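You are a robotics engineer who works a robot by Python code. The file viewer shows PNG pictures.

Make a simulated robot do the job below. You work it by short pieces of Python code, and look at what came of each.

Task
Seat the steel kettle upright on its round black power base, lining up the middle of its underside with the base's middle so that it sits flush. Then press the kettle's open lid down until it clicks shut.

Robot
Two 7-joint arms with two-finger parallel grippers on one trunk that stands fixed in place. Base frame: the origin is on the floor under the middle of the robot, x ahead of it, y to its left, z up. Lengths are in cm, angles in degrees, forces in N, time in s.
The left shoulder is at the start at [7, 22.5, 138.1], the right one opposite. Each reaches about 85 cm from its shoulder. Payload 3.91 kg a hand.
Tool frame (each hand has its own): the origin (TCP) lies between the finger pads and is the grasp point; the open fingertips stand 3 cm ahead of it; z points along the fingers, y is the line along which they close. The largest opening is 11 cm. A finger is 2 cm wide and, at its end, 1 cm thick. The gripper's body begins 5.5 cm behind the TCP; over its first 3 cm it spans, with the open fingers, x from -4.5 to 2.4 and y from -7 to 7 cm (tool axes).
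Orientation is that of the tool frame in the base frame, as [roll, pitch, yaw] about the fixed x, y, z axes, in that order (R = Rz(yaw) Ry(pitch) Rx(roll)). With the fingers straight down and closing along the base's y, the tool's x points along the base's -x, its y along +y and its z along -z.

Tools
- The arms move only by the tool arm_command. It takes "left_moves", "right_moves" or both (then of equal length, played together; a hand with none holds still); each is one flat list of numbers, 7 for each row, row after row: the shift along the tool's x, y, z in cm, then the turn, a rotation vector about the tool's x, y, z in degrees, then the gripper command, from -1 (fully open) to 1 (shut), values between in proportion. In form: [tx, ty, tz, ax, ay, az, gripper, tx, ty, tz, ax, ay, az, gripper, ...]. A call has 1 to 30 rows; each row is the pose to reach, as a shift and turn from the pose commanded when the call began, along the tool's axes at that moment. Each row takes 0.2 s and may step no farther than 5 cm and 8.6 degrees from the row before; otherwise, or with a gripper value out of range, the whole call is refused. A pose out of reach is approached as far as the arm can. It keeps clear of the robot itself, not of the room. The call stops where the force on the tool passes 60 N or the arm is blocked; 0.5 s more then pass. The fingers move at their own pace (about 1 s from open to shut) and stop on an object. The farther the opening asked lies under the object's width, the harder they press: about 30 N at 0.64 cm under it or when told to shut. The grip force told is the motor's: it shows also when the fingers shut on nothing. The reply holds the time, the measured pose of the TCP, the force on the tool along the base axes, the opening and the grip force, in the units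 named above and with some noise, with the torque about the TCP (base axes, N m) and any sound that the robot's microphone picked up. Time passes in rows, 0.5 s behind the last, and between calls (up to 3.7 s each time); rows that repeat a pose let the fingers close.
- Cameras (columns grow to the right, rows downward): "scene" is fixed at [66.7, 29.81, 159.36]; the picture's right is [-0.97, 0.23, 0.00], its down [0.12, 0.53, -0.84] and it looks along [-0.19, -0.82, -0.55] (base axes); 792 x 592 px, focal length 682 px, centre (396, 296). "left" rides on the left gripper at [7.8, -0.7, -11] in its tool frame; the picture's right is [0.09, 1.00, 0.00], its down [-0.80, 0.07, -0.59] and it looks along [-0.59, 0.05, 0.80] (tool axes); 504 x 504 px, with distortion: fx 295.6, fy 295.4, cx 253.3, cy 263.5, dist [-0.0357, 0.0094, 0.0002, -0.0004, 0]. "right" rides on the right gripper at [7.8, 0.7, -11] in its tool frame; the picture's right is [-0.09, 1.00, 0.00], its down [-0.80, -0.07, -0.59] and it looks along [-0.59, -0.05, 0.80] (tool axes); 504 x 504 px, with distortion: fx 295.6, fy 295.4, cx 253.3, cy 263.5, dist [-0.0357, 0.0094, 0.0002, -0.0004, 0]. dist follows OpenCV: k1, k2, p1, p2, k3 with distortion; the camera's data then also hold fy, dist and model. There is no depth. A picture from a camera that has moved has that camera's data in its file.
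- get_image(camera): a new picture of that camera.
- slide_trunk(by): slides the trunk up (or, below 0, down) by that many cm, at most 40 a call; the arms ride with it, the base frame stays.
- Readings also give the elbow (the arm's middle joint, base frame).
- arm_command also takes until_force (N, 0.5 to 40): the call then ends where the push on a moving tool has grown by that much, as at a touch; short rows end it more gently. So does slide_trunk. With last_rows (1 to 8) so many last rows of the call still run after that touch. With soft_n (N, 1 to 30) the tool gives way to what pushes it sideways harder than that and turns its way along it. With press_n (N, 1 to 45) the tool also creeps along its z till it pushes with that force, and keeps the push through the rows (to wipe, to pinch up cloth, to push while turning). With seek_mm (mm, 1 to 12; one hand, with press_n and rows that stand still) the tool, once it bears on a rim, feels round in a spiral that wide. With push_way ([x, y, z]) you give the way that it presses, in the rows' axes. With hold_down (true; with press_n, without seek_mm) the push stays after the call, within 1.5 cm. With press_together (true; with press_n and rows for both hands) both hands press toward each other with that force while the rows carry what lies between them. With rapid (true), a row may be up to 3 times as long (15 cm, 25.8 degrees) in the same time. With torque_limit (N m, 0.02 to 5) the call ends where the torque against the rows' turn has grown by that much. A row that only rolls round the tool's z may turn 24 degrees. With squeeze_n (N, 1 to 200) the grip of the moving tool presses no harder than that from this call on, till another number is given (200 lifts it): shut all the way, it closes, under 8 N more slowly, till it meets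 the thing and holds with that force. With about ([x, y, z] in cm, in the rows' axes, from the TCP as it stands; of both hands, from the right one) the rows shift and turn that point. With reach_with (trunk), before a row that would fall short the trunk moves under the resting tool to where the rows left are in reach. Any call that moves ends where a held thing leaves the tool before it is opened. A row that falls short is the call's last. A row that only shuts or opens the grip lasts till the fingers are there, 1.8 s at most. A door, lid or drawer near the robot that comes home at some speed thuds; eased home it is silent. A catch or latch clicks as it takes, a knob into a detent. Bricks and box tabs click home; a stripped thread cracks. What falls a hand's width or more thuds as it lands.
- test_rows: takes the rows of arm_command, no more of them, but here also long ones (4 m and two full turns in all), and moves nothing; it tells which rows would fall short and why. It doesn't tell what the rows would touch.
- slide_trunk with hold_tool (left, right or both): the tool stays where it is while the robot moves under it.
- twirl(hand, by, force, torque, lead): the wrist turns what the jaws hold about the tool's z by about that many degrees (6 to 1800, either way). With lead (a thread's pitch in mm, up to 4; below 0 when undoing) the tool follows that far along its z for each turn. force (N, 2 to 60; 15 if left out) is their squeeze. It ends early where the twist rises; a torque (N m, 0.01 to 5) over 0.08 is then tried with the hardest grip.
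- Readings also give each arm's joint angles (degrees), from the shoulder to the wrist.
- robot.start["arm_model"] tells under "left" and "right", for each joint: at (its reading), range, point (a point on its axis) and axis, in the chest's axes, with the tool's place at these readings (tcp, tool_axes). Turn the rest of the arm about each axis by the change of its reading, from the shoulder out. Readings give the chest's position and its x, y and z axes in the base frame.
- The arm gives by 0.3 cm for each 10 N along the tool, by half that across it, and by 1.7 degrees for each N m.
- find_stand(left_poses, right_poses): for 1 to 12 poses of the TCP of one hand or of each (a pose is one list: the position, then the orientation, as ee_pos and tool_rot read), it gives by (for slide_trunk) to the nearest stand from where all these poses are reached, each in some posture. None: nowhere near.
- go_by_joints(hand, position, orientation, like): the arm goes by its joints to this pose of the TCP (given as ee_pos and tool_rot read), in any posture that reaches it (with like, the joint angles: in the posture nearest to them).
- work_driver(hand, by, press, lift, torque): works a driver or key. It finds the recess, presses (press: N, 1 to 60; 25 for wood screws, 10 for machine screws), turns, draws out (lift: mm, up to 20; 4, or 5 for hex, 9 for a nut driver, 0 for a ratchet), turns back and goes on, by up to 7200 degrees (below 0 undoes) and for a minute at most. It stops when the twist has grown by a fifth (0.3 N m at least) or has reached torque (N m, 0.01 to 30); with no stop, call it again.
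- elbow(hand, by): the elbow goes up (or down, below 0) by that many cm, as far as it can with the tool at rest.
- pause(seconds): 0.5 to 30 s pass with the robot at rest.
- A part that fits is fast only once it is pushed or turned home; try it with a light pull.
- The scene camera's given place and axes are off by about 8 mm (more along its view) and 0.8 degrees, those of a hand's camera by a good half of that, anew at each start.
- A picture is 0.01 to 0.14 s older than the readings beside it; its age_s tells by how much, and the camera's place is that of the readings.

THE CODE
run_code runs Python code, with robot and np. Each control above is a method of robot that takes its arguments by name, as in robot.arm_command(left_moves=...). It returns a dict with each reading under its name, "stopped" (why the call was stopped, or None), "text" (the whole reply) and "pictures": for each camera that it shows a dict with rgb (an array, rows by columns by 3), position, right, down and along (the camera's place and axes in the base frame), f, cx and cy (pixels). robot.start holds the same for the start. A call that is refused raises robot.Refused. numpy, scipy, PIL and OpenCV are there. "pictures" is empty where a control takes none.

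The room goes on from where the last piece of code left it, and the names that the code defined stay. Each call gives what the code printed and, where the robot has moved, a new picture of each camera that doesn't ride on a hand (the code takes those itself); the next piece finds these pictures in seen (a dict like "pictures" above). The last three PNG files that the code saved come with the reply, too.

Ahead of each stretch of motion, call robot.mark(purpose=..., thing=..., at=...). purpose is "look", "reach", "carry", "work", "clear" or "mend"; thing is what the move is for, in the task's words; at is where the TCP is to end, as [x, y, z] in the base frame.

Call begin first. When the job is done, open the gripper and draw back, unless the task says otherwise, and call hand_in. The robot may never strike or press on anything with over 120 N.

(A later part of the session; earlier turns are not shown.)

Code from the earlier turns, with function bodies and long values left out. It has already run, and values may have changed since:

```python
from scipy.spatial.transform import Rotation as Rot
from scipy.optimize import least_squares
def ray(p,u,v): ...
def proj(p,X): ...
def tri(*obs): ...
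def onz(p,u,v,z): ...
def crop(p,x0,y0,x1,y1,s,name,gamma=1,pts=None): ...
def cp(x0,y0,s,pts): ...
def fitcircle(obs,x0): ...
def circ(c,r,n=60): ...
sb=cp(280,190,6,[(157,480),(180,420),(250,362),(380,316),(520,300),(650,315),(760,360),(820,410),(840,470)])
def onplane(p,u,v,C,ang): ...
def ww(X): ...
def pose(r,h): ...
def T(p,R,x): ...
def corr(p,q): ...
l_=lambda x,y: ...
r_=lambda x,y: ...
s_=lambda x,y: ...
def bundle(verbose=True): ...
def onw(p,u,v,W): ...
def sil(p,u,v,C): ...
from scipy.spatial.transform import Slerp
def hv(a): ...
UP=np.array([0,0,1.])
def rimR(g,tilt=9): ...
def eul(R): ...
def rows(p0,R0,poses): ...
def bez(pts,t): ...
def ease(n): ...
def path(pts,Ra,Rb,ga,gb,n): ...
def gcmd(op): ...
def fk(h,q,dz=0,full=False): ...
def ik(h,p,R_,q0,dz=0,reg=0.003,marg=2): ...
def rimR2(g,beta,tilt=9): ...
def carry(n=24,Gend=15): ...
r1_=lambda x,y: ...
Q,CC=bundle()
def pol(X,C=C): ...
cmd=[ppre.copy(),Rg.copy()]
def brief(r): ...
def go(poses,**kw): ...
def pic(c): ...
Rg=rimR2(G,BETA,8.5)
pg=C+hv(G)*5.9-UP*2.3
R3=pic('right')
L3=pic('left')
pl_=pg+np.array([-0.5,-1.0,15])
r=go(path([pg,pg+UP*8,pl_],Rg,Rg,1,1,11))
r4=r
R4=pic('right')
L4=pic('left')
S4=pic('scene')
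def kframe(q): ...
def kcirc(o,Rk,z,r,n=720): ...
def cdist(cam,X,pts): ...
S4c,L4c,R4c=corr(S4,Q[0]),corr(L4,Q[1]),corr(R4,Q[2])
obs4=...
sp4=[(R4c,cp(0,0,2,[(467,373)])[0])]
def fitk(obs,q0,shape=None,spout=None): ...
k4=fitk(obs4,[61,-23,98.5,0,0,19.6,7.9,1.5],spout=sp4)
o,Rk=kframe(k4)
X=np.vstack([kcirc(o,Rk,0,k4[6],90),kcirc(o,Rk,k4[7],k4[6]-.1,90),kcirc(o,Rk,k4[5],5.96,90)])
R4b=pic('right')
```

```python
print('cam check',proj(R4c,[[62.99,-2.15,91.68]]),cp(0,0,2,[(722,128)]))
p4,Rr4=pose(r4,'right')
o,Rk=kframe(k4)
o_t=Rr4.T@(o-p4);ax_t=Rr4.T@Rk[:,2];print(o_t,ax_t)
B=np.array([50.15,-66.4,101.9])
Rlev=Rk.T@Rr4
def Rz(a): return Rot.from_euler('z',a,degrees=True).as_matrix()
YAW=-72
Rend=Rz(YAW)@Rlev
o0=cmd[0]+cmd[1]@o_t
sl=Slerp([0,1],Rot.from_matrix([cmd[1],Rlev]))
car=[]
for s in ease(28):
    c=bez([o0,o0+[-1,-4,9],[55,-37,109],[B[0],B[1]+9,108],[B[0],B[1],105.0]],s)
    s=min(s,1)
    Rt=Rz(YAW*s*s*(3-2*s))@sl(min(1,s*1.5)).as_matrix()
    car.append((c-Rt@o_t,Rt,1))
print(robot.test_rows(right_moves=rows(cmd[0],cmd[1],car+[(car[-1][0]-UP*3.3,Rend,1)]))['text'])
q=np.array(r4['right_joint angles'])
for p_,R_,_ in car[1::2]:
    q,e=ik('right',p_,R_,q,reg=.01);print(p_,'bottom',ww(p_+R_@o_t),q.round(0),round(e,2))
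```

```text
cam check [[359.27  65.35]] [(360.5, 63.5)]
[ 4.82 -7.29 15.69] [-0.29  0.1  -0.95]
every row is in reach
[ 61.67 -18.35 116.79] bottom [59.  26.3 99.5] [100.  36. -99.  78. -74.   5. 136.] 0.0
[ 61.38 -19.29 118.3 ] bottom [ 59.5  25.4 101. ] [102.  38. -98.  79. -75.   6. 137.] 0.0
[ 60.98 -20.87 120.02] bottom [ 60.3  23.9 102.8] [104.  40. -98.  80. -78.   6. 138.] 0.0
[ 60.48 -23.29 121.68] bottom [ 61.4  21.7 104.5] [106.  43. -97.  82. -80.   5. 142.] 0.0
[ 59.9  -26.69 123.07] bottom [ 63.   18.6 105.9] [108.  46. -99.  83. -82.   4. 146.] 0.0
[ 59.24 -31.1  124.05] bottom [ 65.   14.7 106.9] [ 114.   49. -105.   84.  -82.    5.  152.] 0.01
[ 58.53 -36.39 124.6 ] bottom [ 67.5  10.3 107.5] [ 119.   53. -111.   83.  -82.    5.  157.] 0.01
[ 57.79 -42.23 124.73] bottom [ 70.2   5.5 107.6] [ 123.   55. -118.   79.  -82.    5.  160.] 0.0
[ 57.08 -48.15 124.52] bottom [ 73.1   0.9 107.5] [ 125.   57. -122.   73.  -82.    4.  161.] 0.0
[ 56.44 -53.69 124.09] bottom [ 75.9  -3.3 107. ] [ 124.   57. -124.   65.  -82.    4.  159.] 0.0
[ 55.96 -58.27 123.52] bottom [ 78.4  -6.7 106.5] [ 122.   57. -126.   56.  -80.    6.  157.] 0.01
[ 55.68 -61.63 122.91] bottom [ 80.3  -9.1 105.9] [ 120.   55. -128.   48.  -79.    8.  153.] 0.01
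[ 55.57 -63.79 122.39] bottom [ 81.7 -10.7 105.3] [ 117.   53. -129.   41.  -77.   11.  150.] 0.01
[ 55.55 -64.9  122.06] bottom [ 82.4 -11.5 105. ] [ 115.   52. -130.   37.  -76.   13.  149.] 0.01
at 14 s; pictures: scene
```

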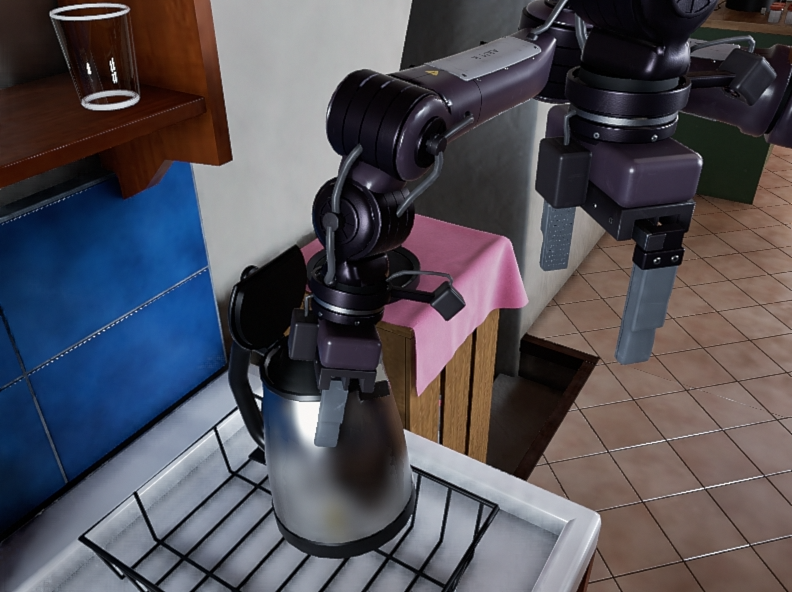

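```python
robot.mark(purpose='carry',thing='steel kettle',at=[55.55,-64.9,119.0])
r=go(car);r5=r
R5=pic('right');S5=pic('scene');L5=pic('left')
p5,Rr5=pose(r5,'right')
o5=p5+Rr5@o_t;Rk5=Rr5@Rr4.T@Rk;print(o5,Rk5[:,2])
X=np.vstack([kcirc(o5,Rk5,0,k4[6],90),kcirc(o5,Rk5,k4[7],k4[6]-.1,90),kcirc(o5,Rk5,k4[5],5.96,90),circ(CC[1,:3],CC[1,3],90)])
R5c,S5c=corr(R5,Q[2]),corr(S5,Q[0])
crop(R5,0,0,504,400,2,'a.png',0.6,proj(R5c,X));crop(S5,280,70,460,320,5,'b.png',0.6,proj(S5c,X));crop(S5,280,70,460,320,5,'c.png',0.5)
```

```text
t 20.0 stopped None
right_ee_pos: [55.89, -64.98, 122.08]
right_tool_rot: [173.7, 16.8, 104.7]
right_force: [-0.1, -0.4, -12.7]
right_moment: [0.33, -0.74, 0.02]
right_opening: 0.56
right_finger_force: 29.8
right_joint angles: [117.4, 54.3, -127.7, 41.1, -77.3, 10.1, 149.7]
right_elbow: [24.35, -46.0, 145.68]
right joints allow a turn about the tool's z of: [30.0, -330.0]
trunk travel left (down, up): [-87.6, 6.4]
chest position: [0.83, -0.72, 138.13]
cmd [ 55.55 -64.9  122.06] [173.98  16.71 104.63]
[ 50.58 -66.5  104.99] [-0.  0.  1.]
at 20 s; pictures: scene, a.png, b.png, c.png
```

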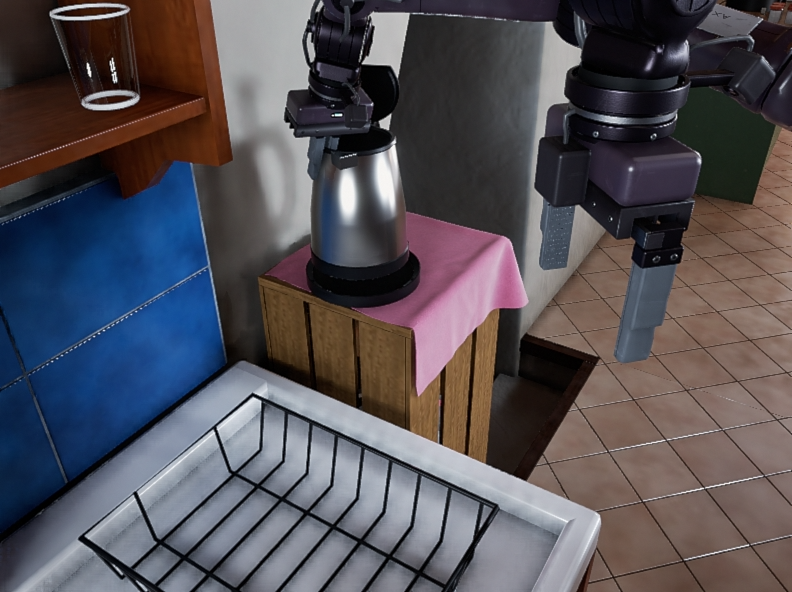

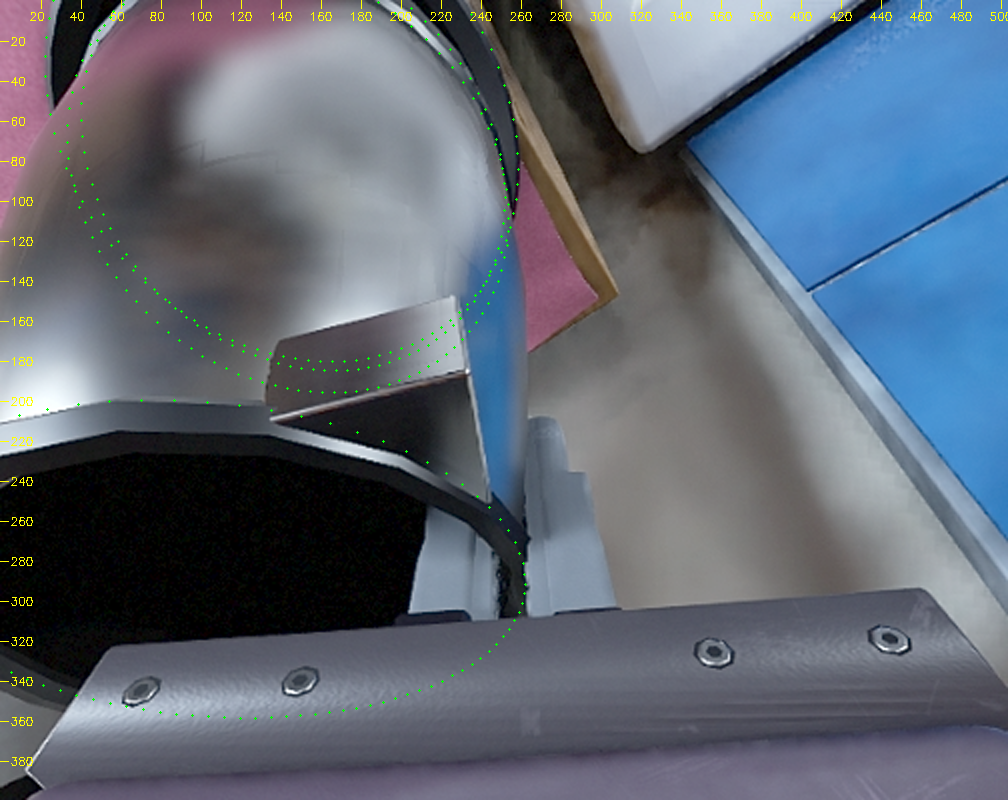

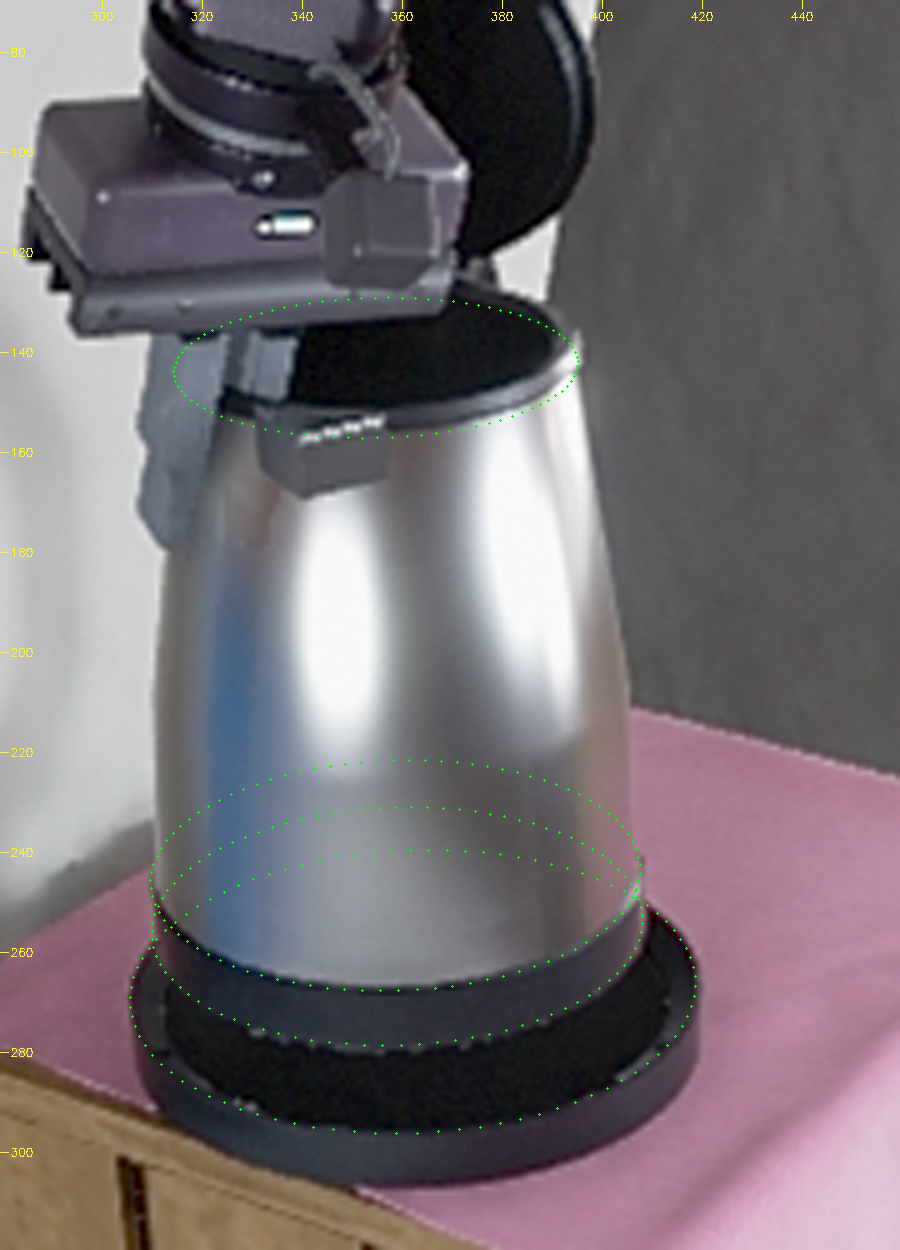

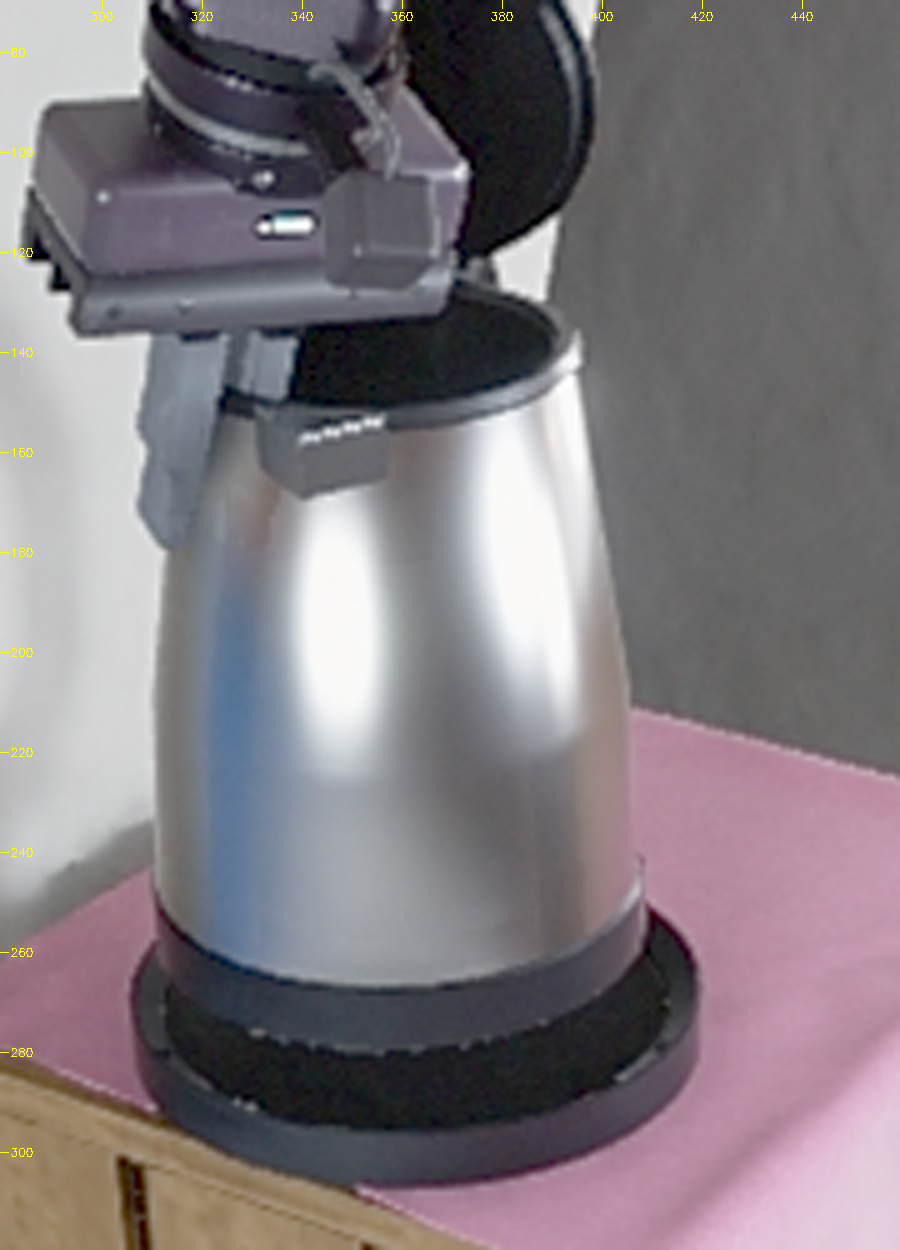

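```python
avg=np.mean([pic('right')['rgb'] for i in range(4)],0).astype(np.uint8);R5a=dict(R5);R5a['rgb']=avg
crop(R5a,0,0,100,90,9,'a.png',0.45);crop(R5a,170,0,290,130,8,'b.png',0.45)
avg=np.mean([pic('scene')['rgb'] for i in range(4)],0).astype(np.uint8);S5a=dict(S5);S5a['rgb']=avg
crop(S5a,298,225,428,315,10,'c.png',0.45)
```

```text
at 20 s; pictures: a.png, b.png, c.png
```

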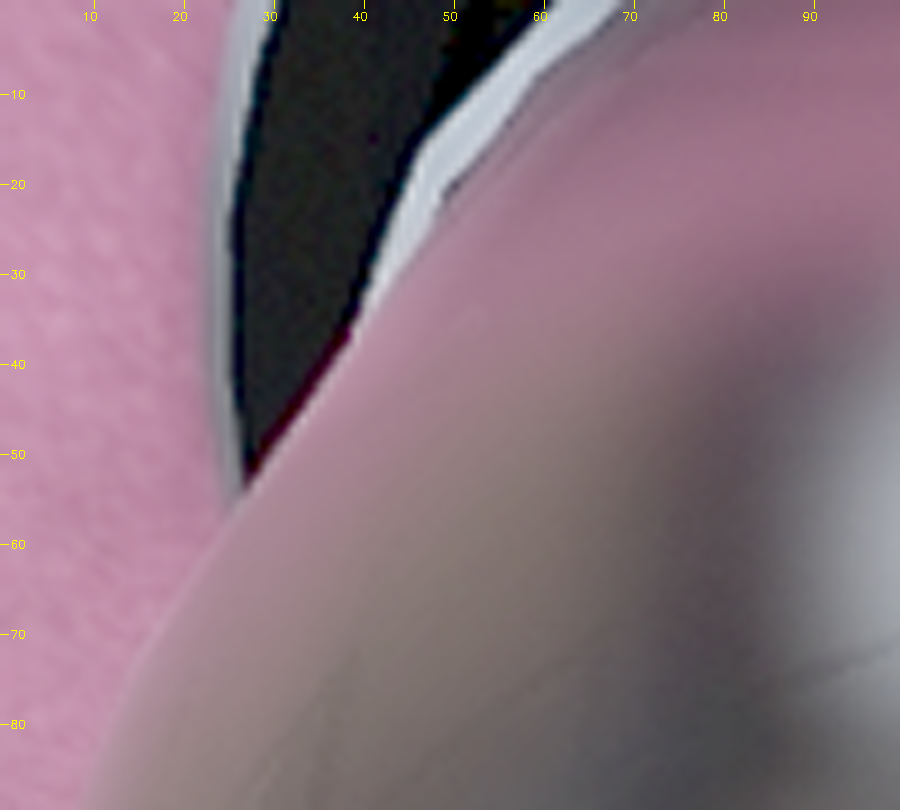

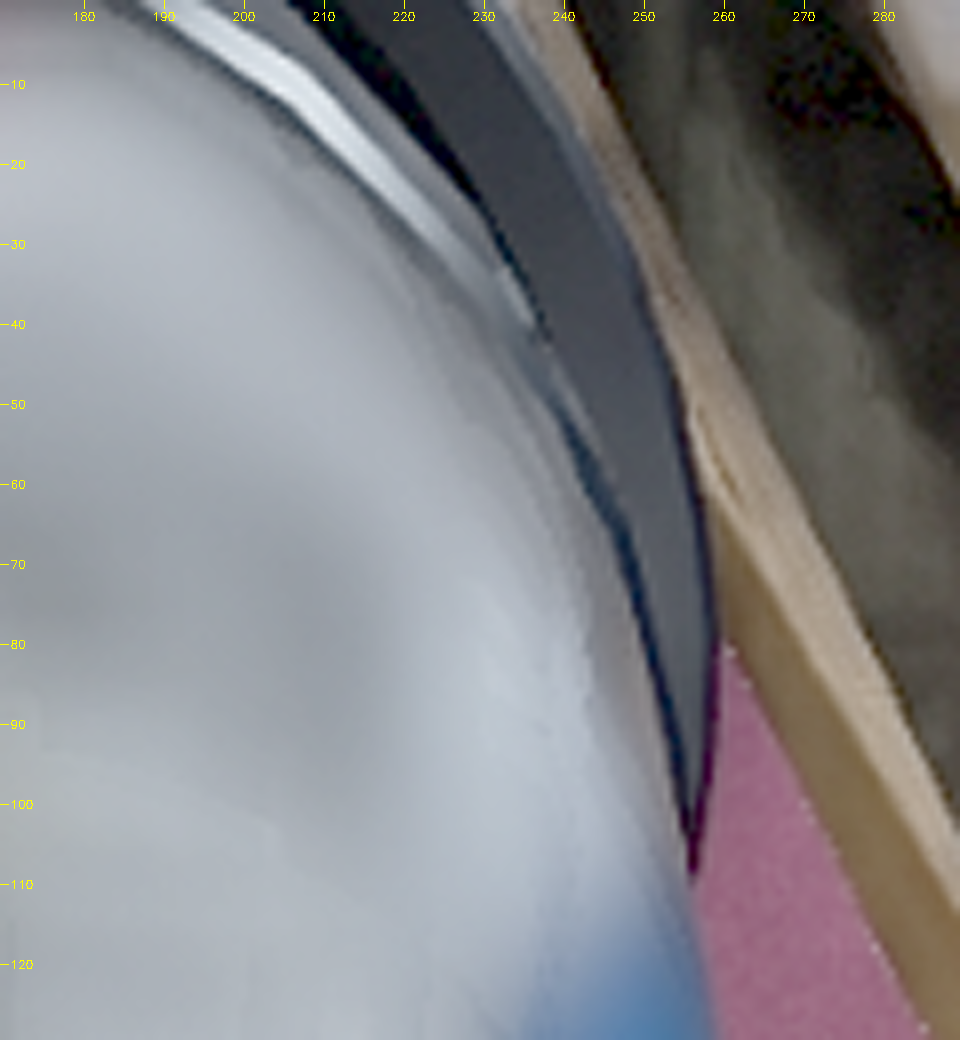

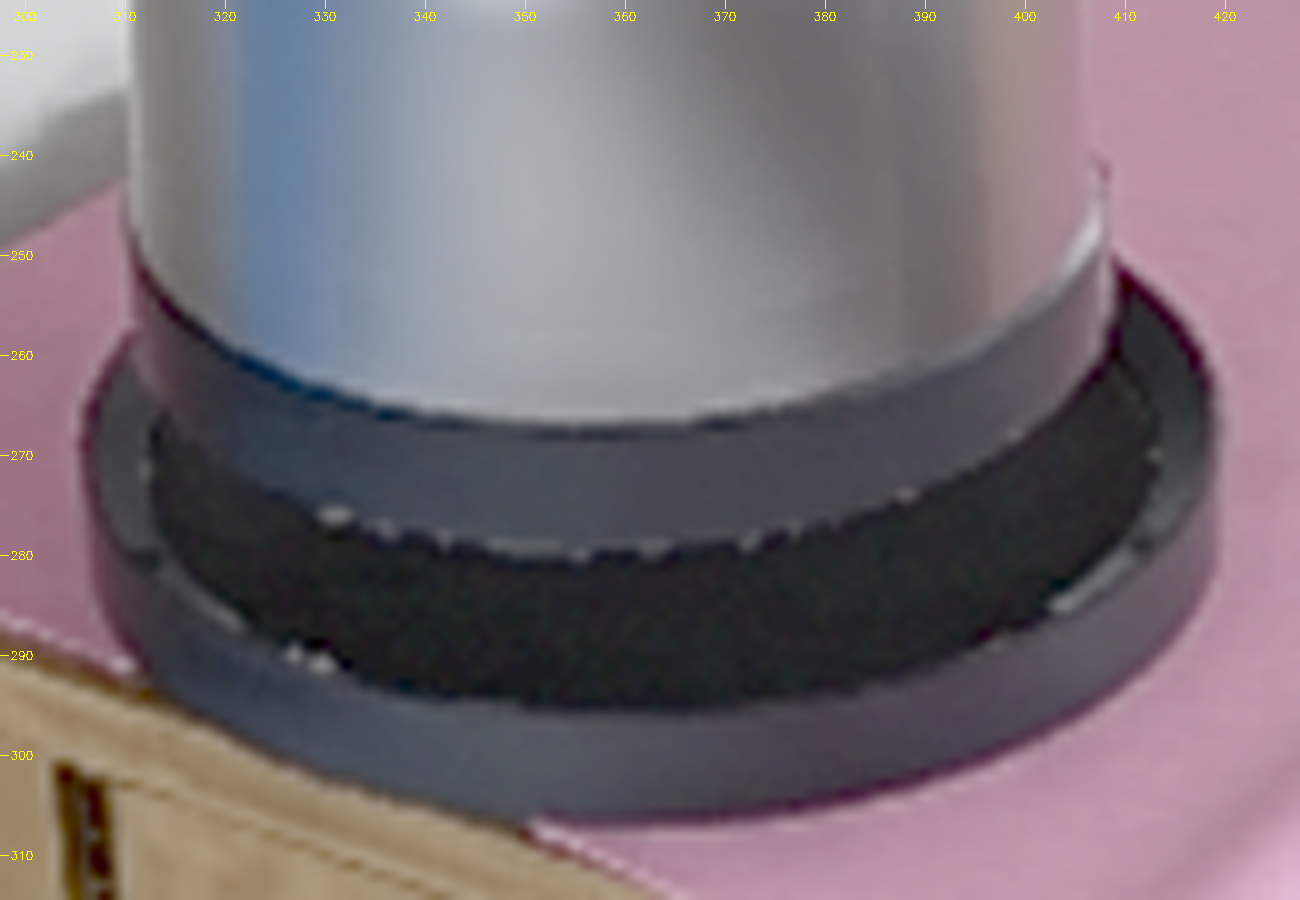

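```python
bR=cp(0,0,9,[(275,15),(245,130),(230,250),(232,370),(242,470)])+cp(170,0,8,[(480,10),(560,130),(640,290),(690,440),(715,580),(718,720),(700,860)])
bS=cp(298,225,10,[(80,445),(95,385),(125,340),(1130,265),(1185,320),(1218,410)])+sb[3:7]
print('base top',fitcircle([(R5c,bR),(S5c,bS)],[50,-66,102.6,9.3]))
def fitz(p,pts,z,x0):
    r=least_squares(lambda q:[np.hypot(*(onz(p,u,v,z)[:2]-q[:2]))-q[2] for u,v in pts],x0);return r.x,round(np.std(r.fun),3)
for z in [102.2,102.6,103]: print(z,fitz(R5c,bR,z,[50,-66,9]),fitz(S5c,bS,z,[50,-66,9]))
kR=cp(0,0,9,[(545,8),(425,135),(365,290)])+cp(170,0,8,[(295,8),(400,110),(480,210)])
kS=cp(298,225,10,[(140,375),(200,455),(335,520),(480,552),(600,558),(760,545),(905,500),(1020,437),(1095,365),(1113,310)])
print('kettle bottom',fitcircle([(R5c,kR),(S5c,kS)],[50,-66,105,8]))
for z in [104.5,104.8,105.1]: print(z,fitz(R5c,kR,z,[50,-66,8]),fitz(S5c,kS,z,[50,-66,8]))
obs5=[(R5c,'bot',kR),(S5c,'bot',kS),(S5c,'band',cp(298,225,10,[(135,265),(200,345),(320,400),(460,428),(600,437),(760,422),(900,382),(1020,322),(1095,250)])),
(R5c,'band',cp(170,0,8,[(205,8),(305,68),(400,170),(490,280),(560,400),(630,530),(670,720)])),
(R5c,'rim',cp(0,0,2,[(10,421),(70,410),(125,400),(200,402),(260,406),(10,658),(45,680)])),(S5c,'rim',cp(280,70,5,[(582,345),(560,312),(520,290)]))]
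k5=fitk(obs5,[50.5,-66.5,105,0,0,19,7.96,1.9]);print(kframe(k5)[1][:,2])
```

```text
base top (array([ 50.19, -66.7 , 102.45,   9.33]), np.float64(0.095))
102.2 (array([ 50.24, -66.84,   9.4 ]), np.float64(0.016)) (array([ 50.02, -67.04,   9.41]), np.float64(0.074))
102.6 (array([ 50.28, -66.66,   9.26]), np.float64(0.016)) (array([ 50.13, -66.35,   9.34]), np.float64(0.074))
103 (array([ 50.31, -66.49,   9.13]), np.float64(0.016)) (array([ 50.25, -65.66,   9.27]), np.float64(0.073))
kettle bottom (array([ 50.56, -66.29, 104.83,   7.95]), np.float64(0.065))
104.5 (array([ 50.68, -67.25,   8.66]), np.float64(0.043)) (array([ 50.45, -66.86,   7.98]), np.float64(0.058))
104.8 (array([ 50.7 , -67.1 ,   8.56]), np.float64(0.043)) (array([ 50.54, -66.32,   7.93]), np.float64(0.058))
105.1 (array([ 50.73, -66.95,   8.46]), np.float64(0.042)) (array([ 50.63, -65.79,   7.89]), np.float64(0.057))
[ 50.58 -66.34 104.87   0.18  -0.01  18.9    8.03   2.  ] rms 1.3323847676997207
[-0. -0.  1.]
at 20 s; pictures: none, as the robot has not moved
```

```python
p0=cmd[0].copy();d=np.array([-0.38,-0.2,0])
dz=[.3,.75,1.2,1.6,1.95,2.25,2.5,2.7,2.9,3.1,3.3,3.5,3.7,3.9]
robot.mark(purpose='carry',thing='steel kettle',at=[float(x) for x in p0+d-UP*3.1])
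r=go([(p0+d*min(1,z/1.2)-UP*z,Rend,1) for z in dz],until_force=9);r6=r
R6=pic('right');S6=pic('scene')
crop(R6,0,0,504,400,2,'a.png',0.6);crop(S6,298,225,428,315,10,'c.png',0.45)
```

```text
t 22.8 stopped stopped in row 12 (right hand): the force on the tool changed by as much as was asked; the commanded pose now lies on the row's line, as far along as the tool got
right_ee_pos: [55.54, -65.25, 119.38]
right_tool_rot: [174.1, 16.5, 104.9]
right_force: [0.7, 0.6, -10.4]
right_moment: [0.38, -0.78, 0.0]
right_opening: 0.56
right_finger_force: 29.7
right_joint angles: [114.2, 55.9, -126.3, 42.4, -75.1, 9.2, 150.4]
right_elbow: [24.14, -46.53, 144.26]
right joints allow a turn about the tool's z of: [30.0, -330.0]
trunk travel left (down, up): [-87.6, 6.4]
chest position: [0.79, -0.57, 138.04]
stopped in row 12 (right hand): the force on the tool changed by as much as was asked; the commanded pose now lies on the row's line, as far along as the tool got
cmd [ 55.54 -65.25 119.38] [174.1  16.5 104.9]
at 23 s; pictures: scene, a.png, c.png
```

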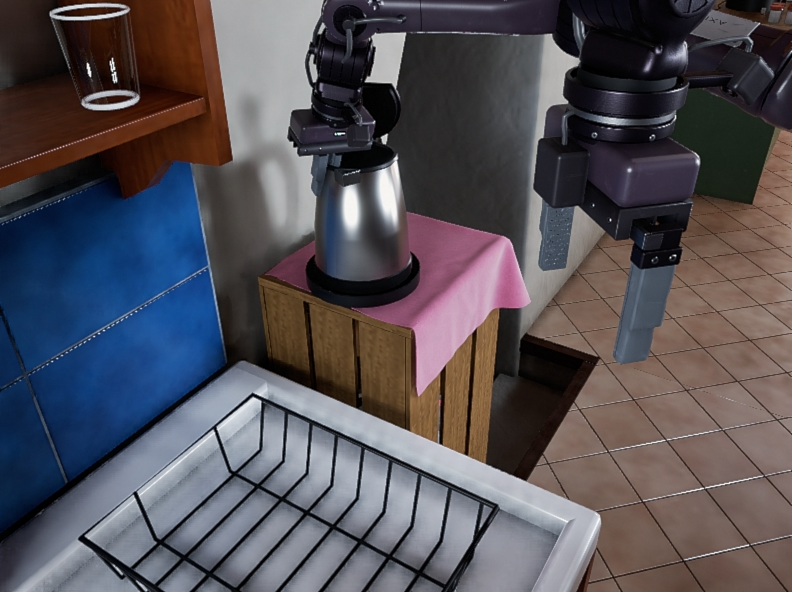

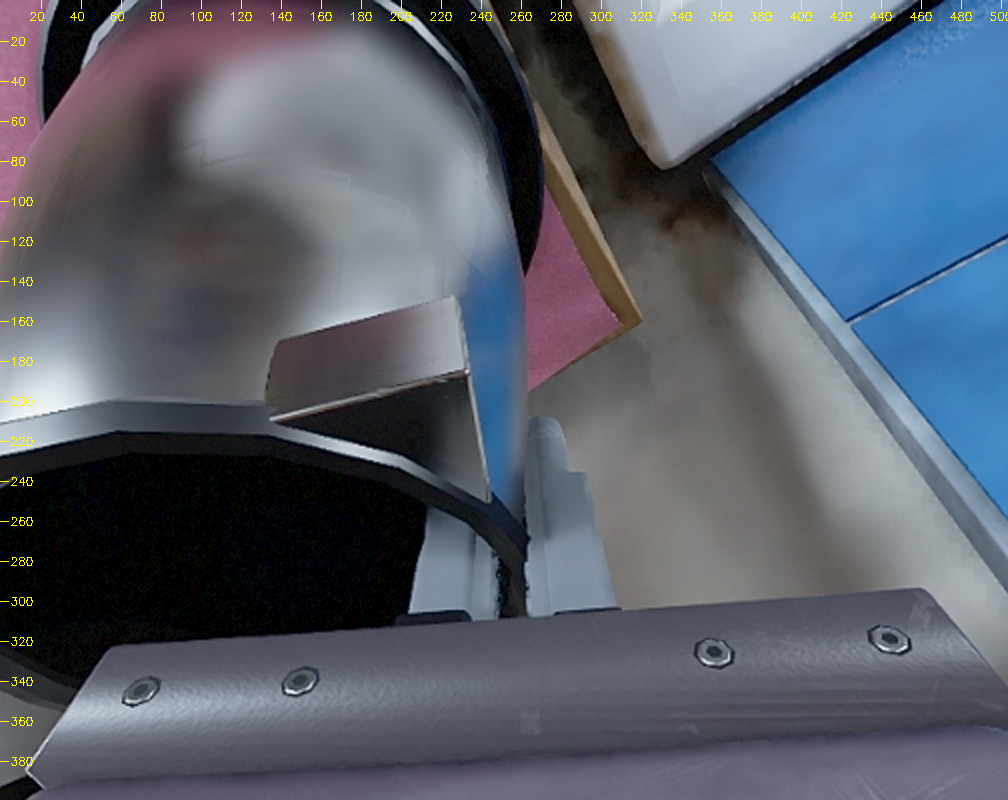

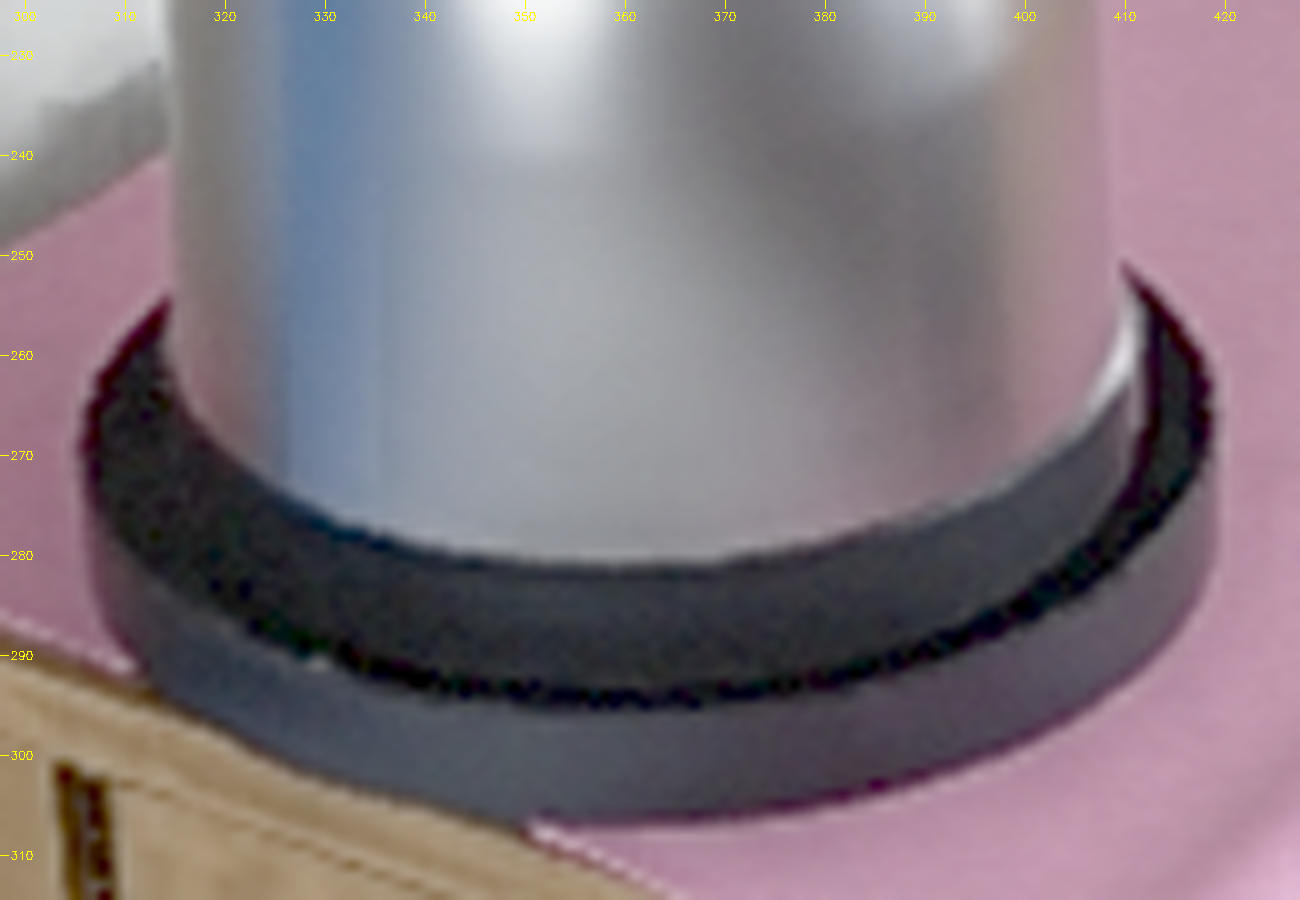

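```python
p0=cmd[0].copy();Rc_=cmd[1].copy()
r=go([(p0-UP*z,Rc_,1) for z in [.2,.4,.55,.65]]);r7=r
R7=pic('right');S7=pic('scene')
avg=np.mean([pic('scene')['rgb'] for i in range(4)],0).astype(np.uint8);S7['rgb']=avg
crop(R7,0,0,300,160,4,'a.png',0.45);crop(S7,298,225,428,315,10,'c.png',0.4)
```

```text
t 23.9 stopped None
right_ee_pos: [55.3, -65.09, 119.2]
right_tool_rot: [173.8, 16.7, 104.5]
right_force: [-0.5, 0.0, -0.1]
right_moment: [0.39, -0.87, 0.01]
right_opening: 0.45
right_finger_force: 29.7
right_joint angles: [113.8, 56.5, -125.9, 43.1, -74.3, 8.8, 150.8]
right_elbow: [23.6, -46.45, 144.11]
right joints allow a turn about the tool's z of: [30.0, -330.0]
trunk travel left (down, up): [-87.6, 6.4]
chest position: [0.43, -0.43, 138.03]
cmd [ 55.54 -65.25 118.73] [174.1  16.5 104.9]
at 24 s; pictures: scene, a.png, c.png
```

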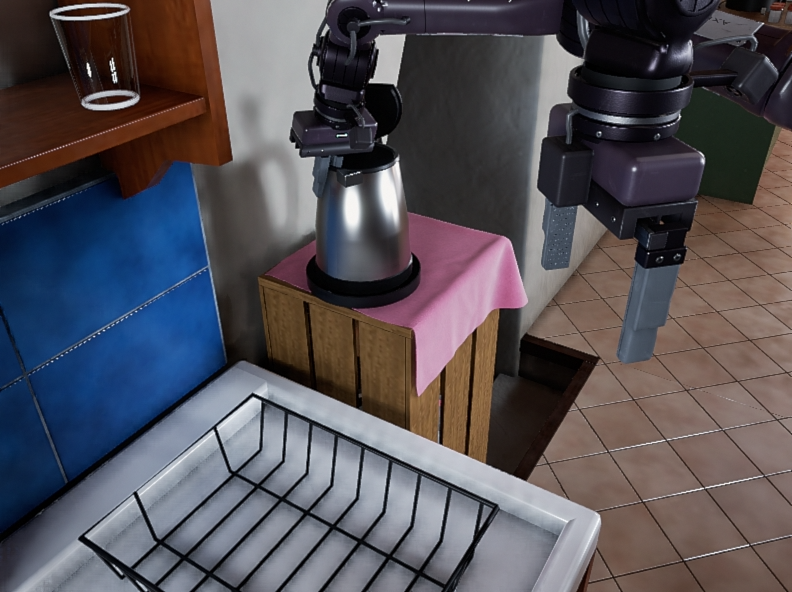

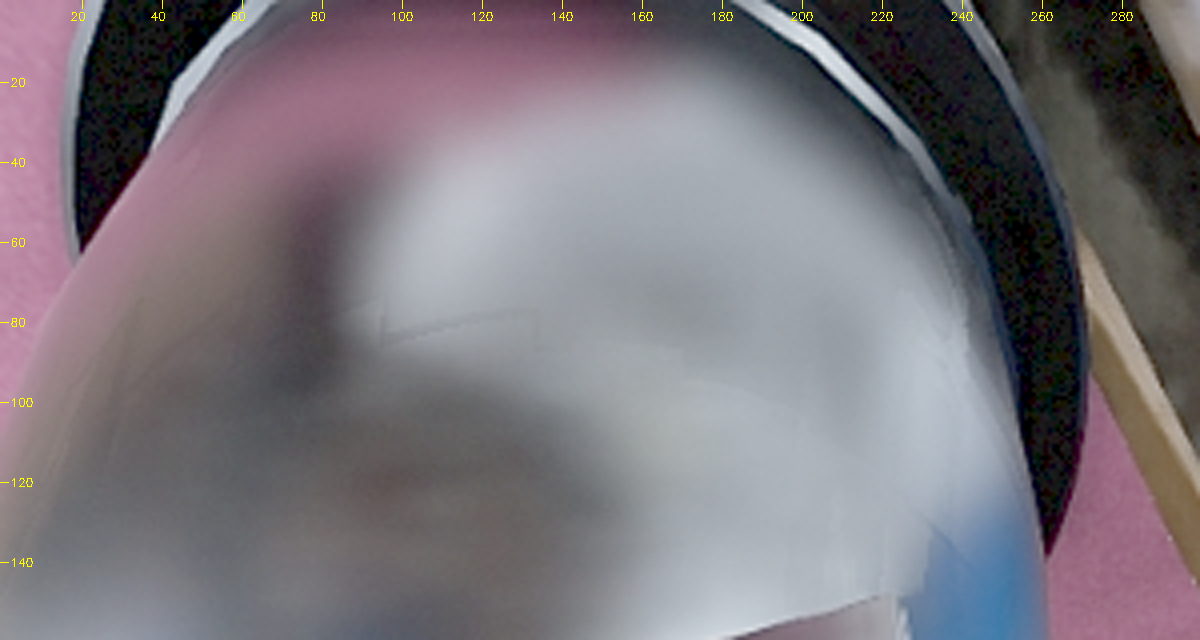

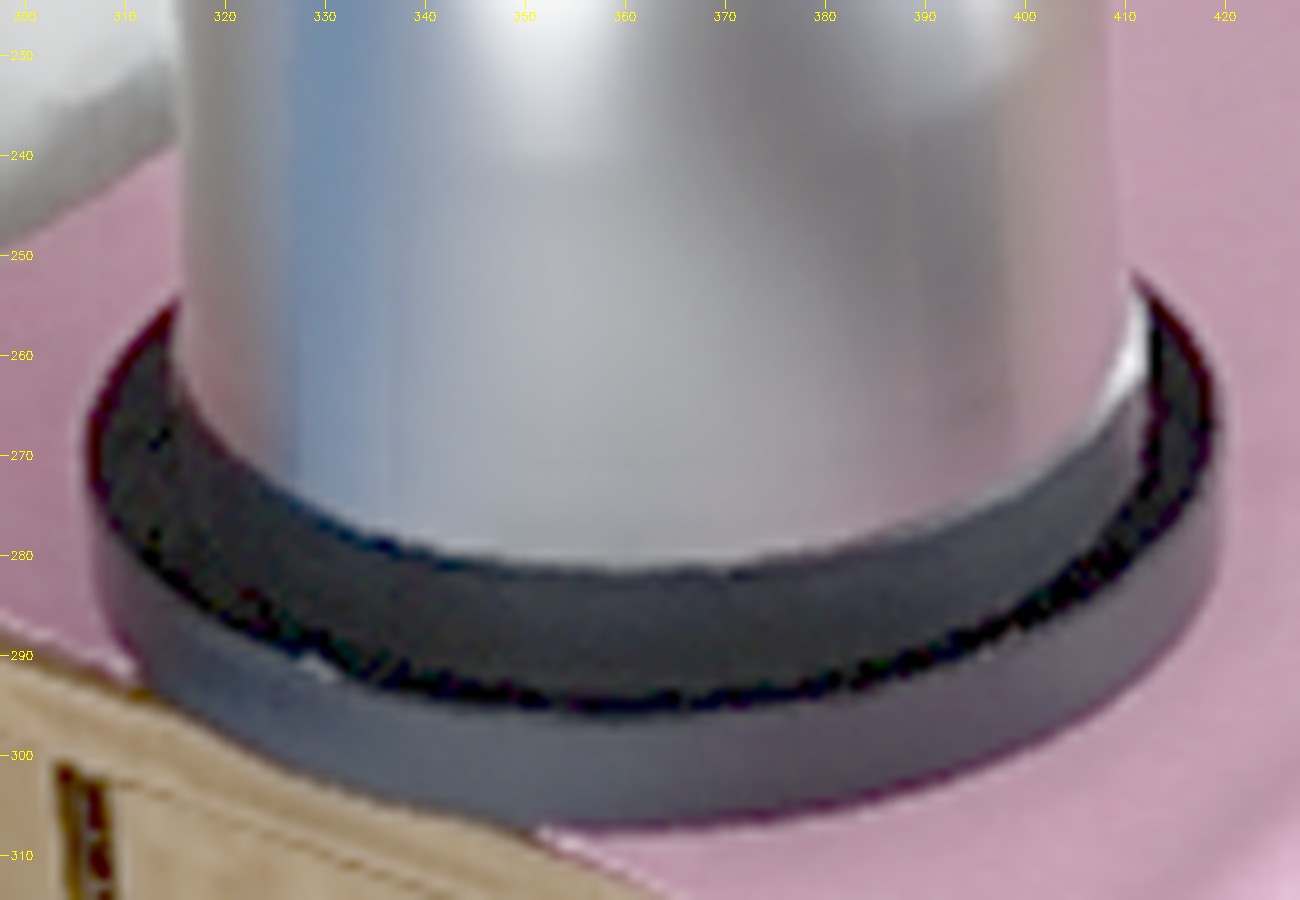

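```python
R7c=corr(R7,Q[2]);K=np.array([50.05,-66.55,120.85])
print('spout',pol(onz(R7c,*cp(0,0,2,[(467,373)])[0],120.85),K))
H_=-113
def lidR(h,tilt):
    z=-UP*np.cos(np.radians(tilt))+hv(h+90)*np.sin(np.radians(tilt));y=hv(h+180);return np.c_[np.cross(y,z),y,z]
def lidpose(th,tilt,s=7.2,t=.5,lat=3.6,h0=5.9,z0=.4,back=0):
    a=np.radians(th);c=K+hv(H_)*(h0-s*np.cos(a)+t*np.sin(a)+back)+UP*(z0+s*np.sin(a)+t*np.cos(a))+hv(H_-90)*lat
    R_=lidR(H_,tilt);return c-R_@np.array([1,1,3]),R_,1
pa,Ra=cmd[0].copy(),cmd[1].copy()
pb=np.array([49.5,-62,133.]);Rb=Slerp([0,1],Rot.from_matrix([Ra,lidR(H_,30)]))(.5).as_matrix()
seq=[(pa-Ra[:,2]*6,Ra,0),(pb,Rb,0),(np.array([42,-67,135.]),lidR(H_,30),0),lidpose(88,30,back=2.5),lidpose(88,30),lidpose(60,26),lidpose(30,20),lidpose(0,15),lidpose(-10,15)]
print(robot.test_rows(right_moves=rows(pa,Ra,seq))['text'])
q=np.array(r7['right_joint angles'])
for p_,R_,_ in seq:
    q,e=ik('right',p_,R_,q,reg=.01);print(p_,q.round(0),round(e,2))
```

```text
spout [  7.55  61.23 120.85]
right hand would fall short: row 2, 3, 4, 5, 6, 7 (row 2: joint 3, 5 at its end (1 is at the shoulder); short by 0.5 cm and 1.0 degrees; another posture of the arm reaches the last pose; with reach_with the robot looks for a place from which the rows are in reach)
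[ 54.51 -63.77 124.45] [ 120.   55. -126.   42.  -81.    8.  149.] 0.0
[ 49.5 -62.  133. ] [ 154.   66. -145.   68.  -82.    6.  132.] 0.89
[ 42. -67. 135.] [ 165.   77. -145.   60.  -82.    2.   90.] 5.15
[ 42.38 -73.78 131.56] [ 164.   79. -145.   50.  -82.    2.   78.] 0.76
[ 43.36 -71.48 131.56] [ 165.   80. -145.   56.  -82.    1.   83.] 1.22
[ 44.89 -68.42 130.87] [ 160.   77. -145.   59.  -82.    4.   90.] 1.37
[ 46.3  -65.95 128.44] [ 152.   73. -145.   61.  -82.    9.   95.] 0.92
[ 47.03 -64.94 124.91] [ 145.   70. -145.   60.  -82.   13.   97.] 0.01
[ 47.02 -64.96 123.65] [ 144.   71. -145.   61.  -80.   13.   98.] 0.0
at 24 s; pictures: scene
```

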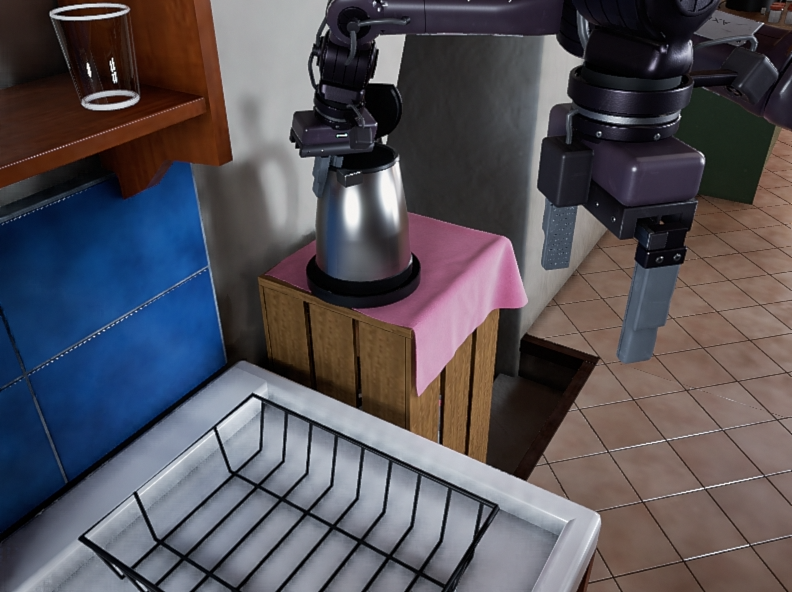

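```python
H_=-119
RL=lidR(H_,42)
pb=np.array([47.5,-61.5,131.5]);Rb=Slerp([0,1],Rot.from_matrix([Ra,RL]))(.7).as_matrix()
slb=Slerp([0,1],Rot.from_matrix([Ra,Rb]))
pa2=np.array(r7['right_ee_pos'])
rel=[(pa2,Ra,gcmd(1.2)),(pa2,Ra,gcmd(2.2)),(pa2,Ra,gcmd(3.2)),(pa2,Ra,gcmd(3.5)),(pa2-Ra[:,2]*.3,Ra,gcmd(3.5))]
for s in ease(14):
    s=min(s,1);p_=bez([pa2-Ra[:,2]*.3,pa2-Ra[:,2]*8,pa2-Ra[:,2]*12,pb],s);u=np.clip((s-.25)/.75,0,1)
    rel.append((p_,slb(u).as_matrix(),gcmd(3.5)))
seq=[(np.array([40.5,-66,132.5]),RL,0),lidpose(88,42,back=2.5),lidpose(88,42),lidpose(60,37),lidpose(30,28),lidpose(0,19),lidpose(-10,19)]
print(robot.test_rows(right_moves=rows(pa,Ra,rel+seq))['text'])
q=np.array(r7['right_joint angles'])
for p_,R_,_ in rel[4:]+seq:
    q,e=ik('right',p_,R_,q,reg=.01);print(p_,'tip',p_+R_[:,2]*3,q.round(0),round(e,2))
```

```text
right hand would fall short: row 18, 19, 20, 21, 22, 23, 24 (row 18: joint 1, 3, 5 at its end (1 is at the shoulder); short by 0.6 cm and 2.0 degrees; another posture of the arm reaches the last pose; with reach_with the robot looks for a place from which the rows are in reach)
[ 55.25 -65.02 119.49] tip [ 55.76 -65.76 116.62] [ 113.   55. -127.   39.  -75.   11.  149.] 0.01
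[ 55.14 -64.85 120.11] tip [ 55.65 -65.59 117.25] [ 114.   55. -127.   40.  -75.   11.  149.] 0.0
[ 54.95 -64.59 121.13] tip [ 55.47 -65.33 118.26] [ 115.   55. -127.   41.  -77.   10.  149.] 0.0
[ 54.71 -64.26 122.41] tip [ 55.22 -65.   119.54] [ 117.   55. -127.   42.  -78.    9.  149.] 0.0
[ 54.41 -63.89 123.83] tip [ 54.92 -64.63 120.97] [ 120.   56. -126.   43.  -80.    8.  149.] 0.0
[ 54.04 -63.51 125.28] tip [ 54.62 -64.29 122.45] [ 123.   58. -126.   48.  -81.    6.  148.] 0.01
[ 53.59 -63.13 126.67] tip [ 54.27 -63.98 123.88] [ 127.   61. -126.   54.  -82.    2.  147.] 0.01
[ 53.03 -62.78 127.93] tip [ 53.82 -63.68 125.18] [ 132.   64. -126.   60.  -82.   -2.  145.] 0.01
[ 52.34 -62.47 128.99] tip [ 53.25 -63.42 126.29] [ 136.   68. -128.   65.  -82.   -4.  142.] 0.01
[ 51.53 -62.2  129.85] tip [ 52.55 -63.18 127.21] [ 142.   71. -130.   71.  -82.   -6.  140.] 0.01
[ 50.61 -61.97 130.5 ] tip [ 51.74 -62.98 127.91] [ 148.   74. -134.   76.  -82.   -8.  137.] 0.01
[ 49.66 -61.79 130.95] tip [ 50.87 -62.81 128.41] [ 156.   77. -139.   80.  -82.  -10.  135.] 0.01
[ 48.74 -61.65 131.25] tip [ 50.04 -62.68 128.74] [ 164.   79. -145.   83.  -82.  -11.  132.] 0.19
[ 47.98 -61.56 131.42] tip [ 49.33 -62.59 128.95] [ 166.   82. -145.   84.  -82.  -13.  129.] 0.88
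[ 47.5 -61.5 131.5] tip [ 48.89 -62.53 129.05] [ 167.   83. -145.   85.  -82.  -14.  127.] 1.32
[ 40.5 -66.  132.5] tip [ 42.26 -66.97 130.27] [110. 105. -76.  93. -82. -14. 102.] 0.15
[ 41.12 -72.63 131.36] tip [ 42.87 -73.6  129.13] [108. 101. -77.  77. -77. -12.  89.] 0.01
[ 42.33 -70.44 131.36] tip [ 44.09 -71.42 129.13] [108. 100. -77.  81. -77. -13.  93.] 0.0
[ 44.21 -67.58 130.73] tip [ 45.79 -68.46 128.34] [103.  95. -74.  80. -82. -14.  99.] 0.03
[ 46.   -65.35 128.4 ] tip [ 47.23 -66.03 125.75] [  8. 109.  -5.  80. -69.   9. 112.] 0.13
[ 47.02 -64.53 124.91] tip [ 47.87 -65.   122.08] [-15. 116.   4.  73. -66.  21. 116.] 0.02
[ 47.01 -64.55 123.65] tip [ 47.86 -65.02 120.82] [-16. 115.   3.  74. -65.  20. 116.] 0.0
at 24 s; pictures: scene
```

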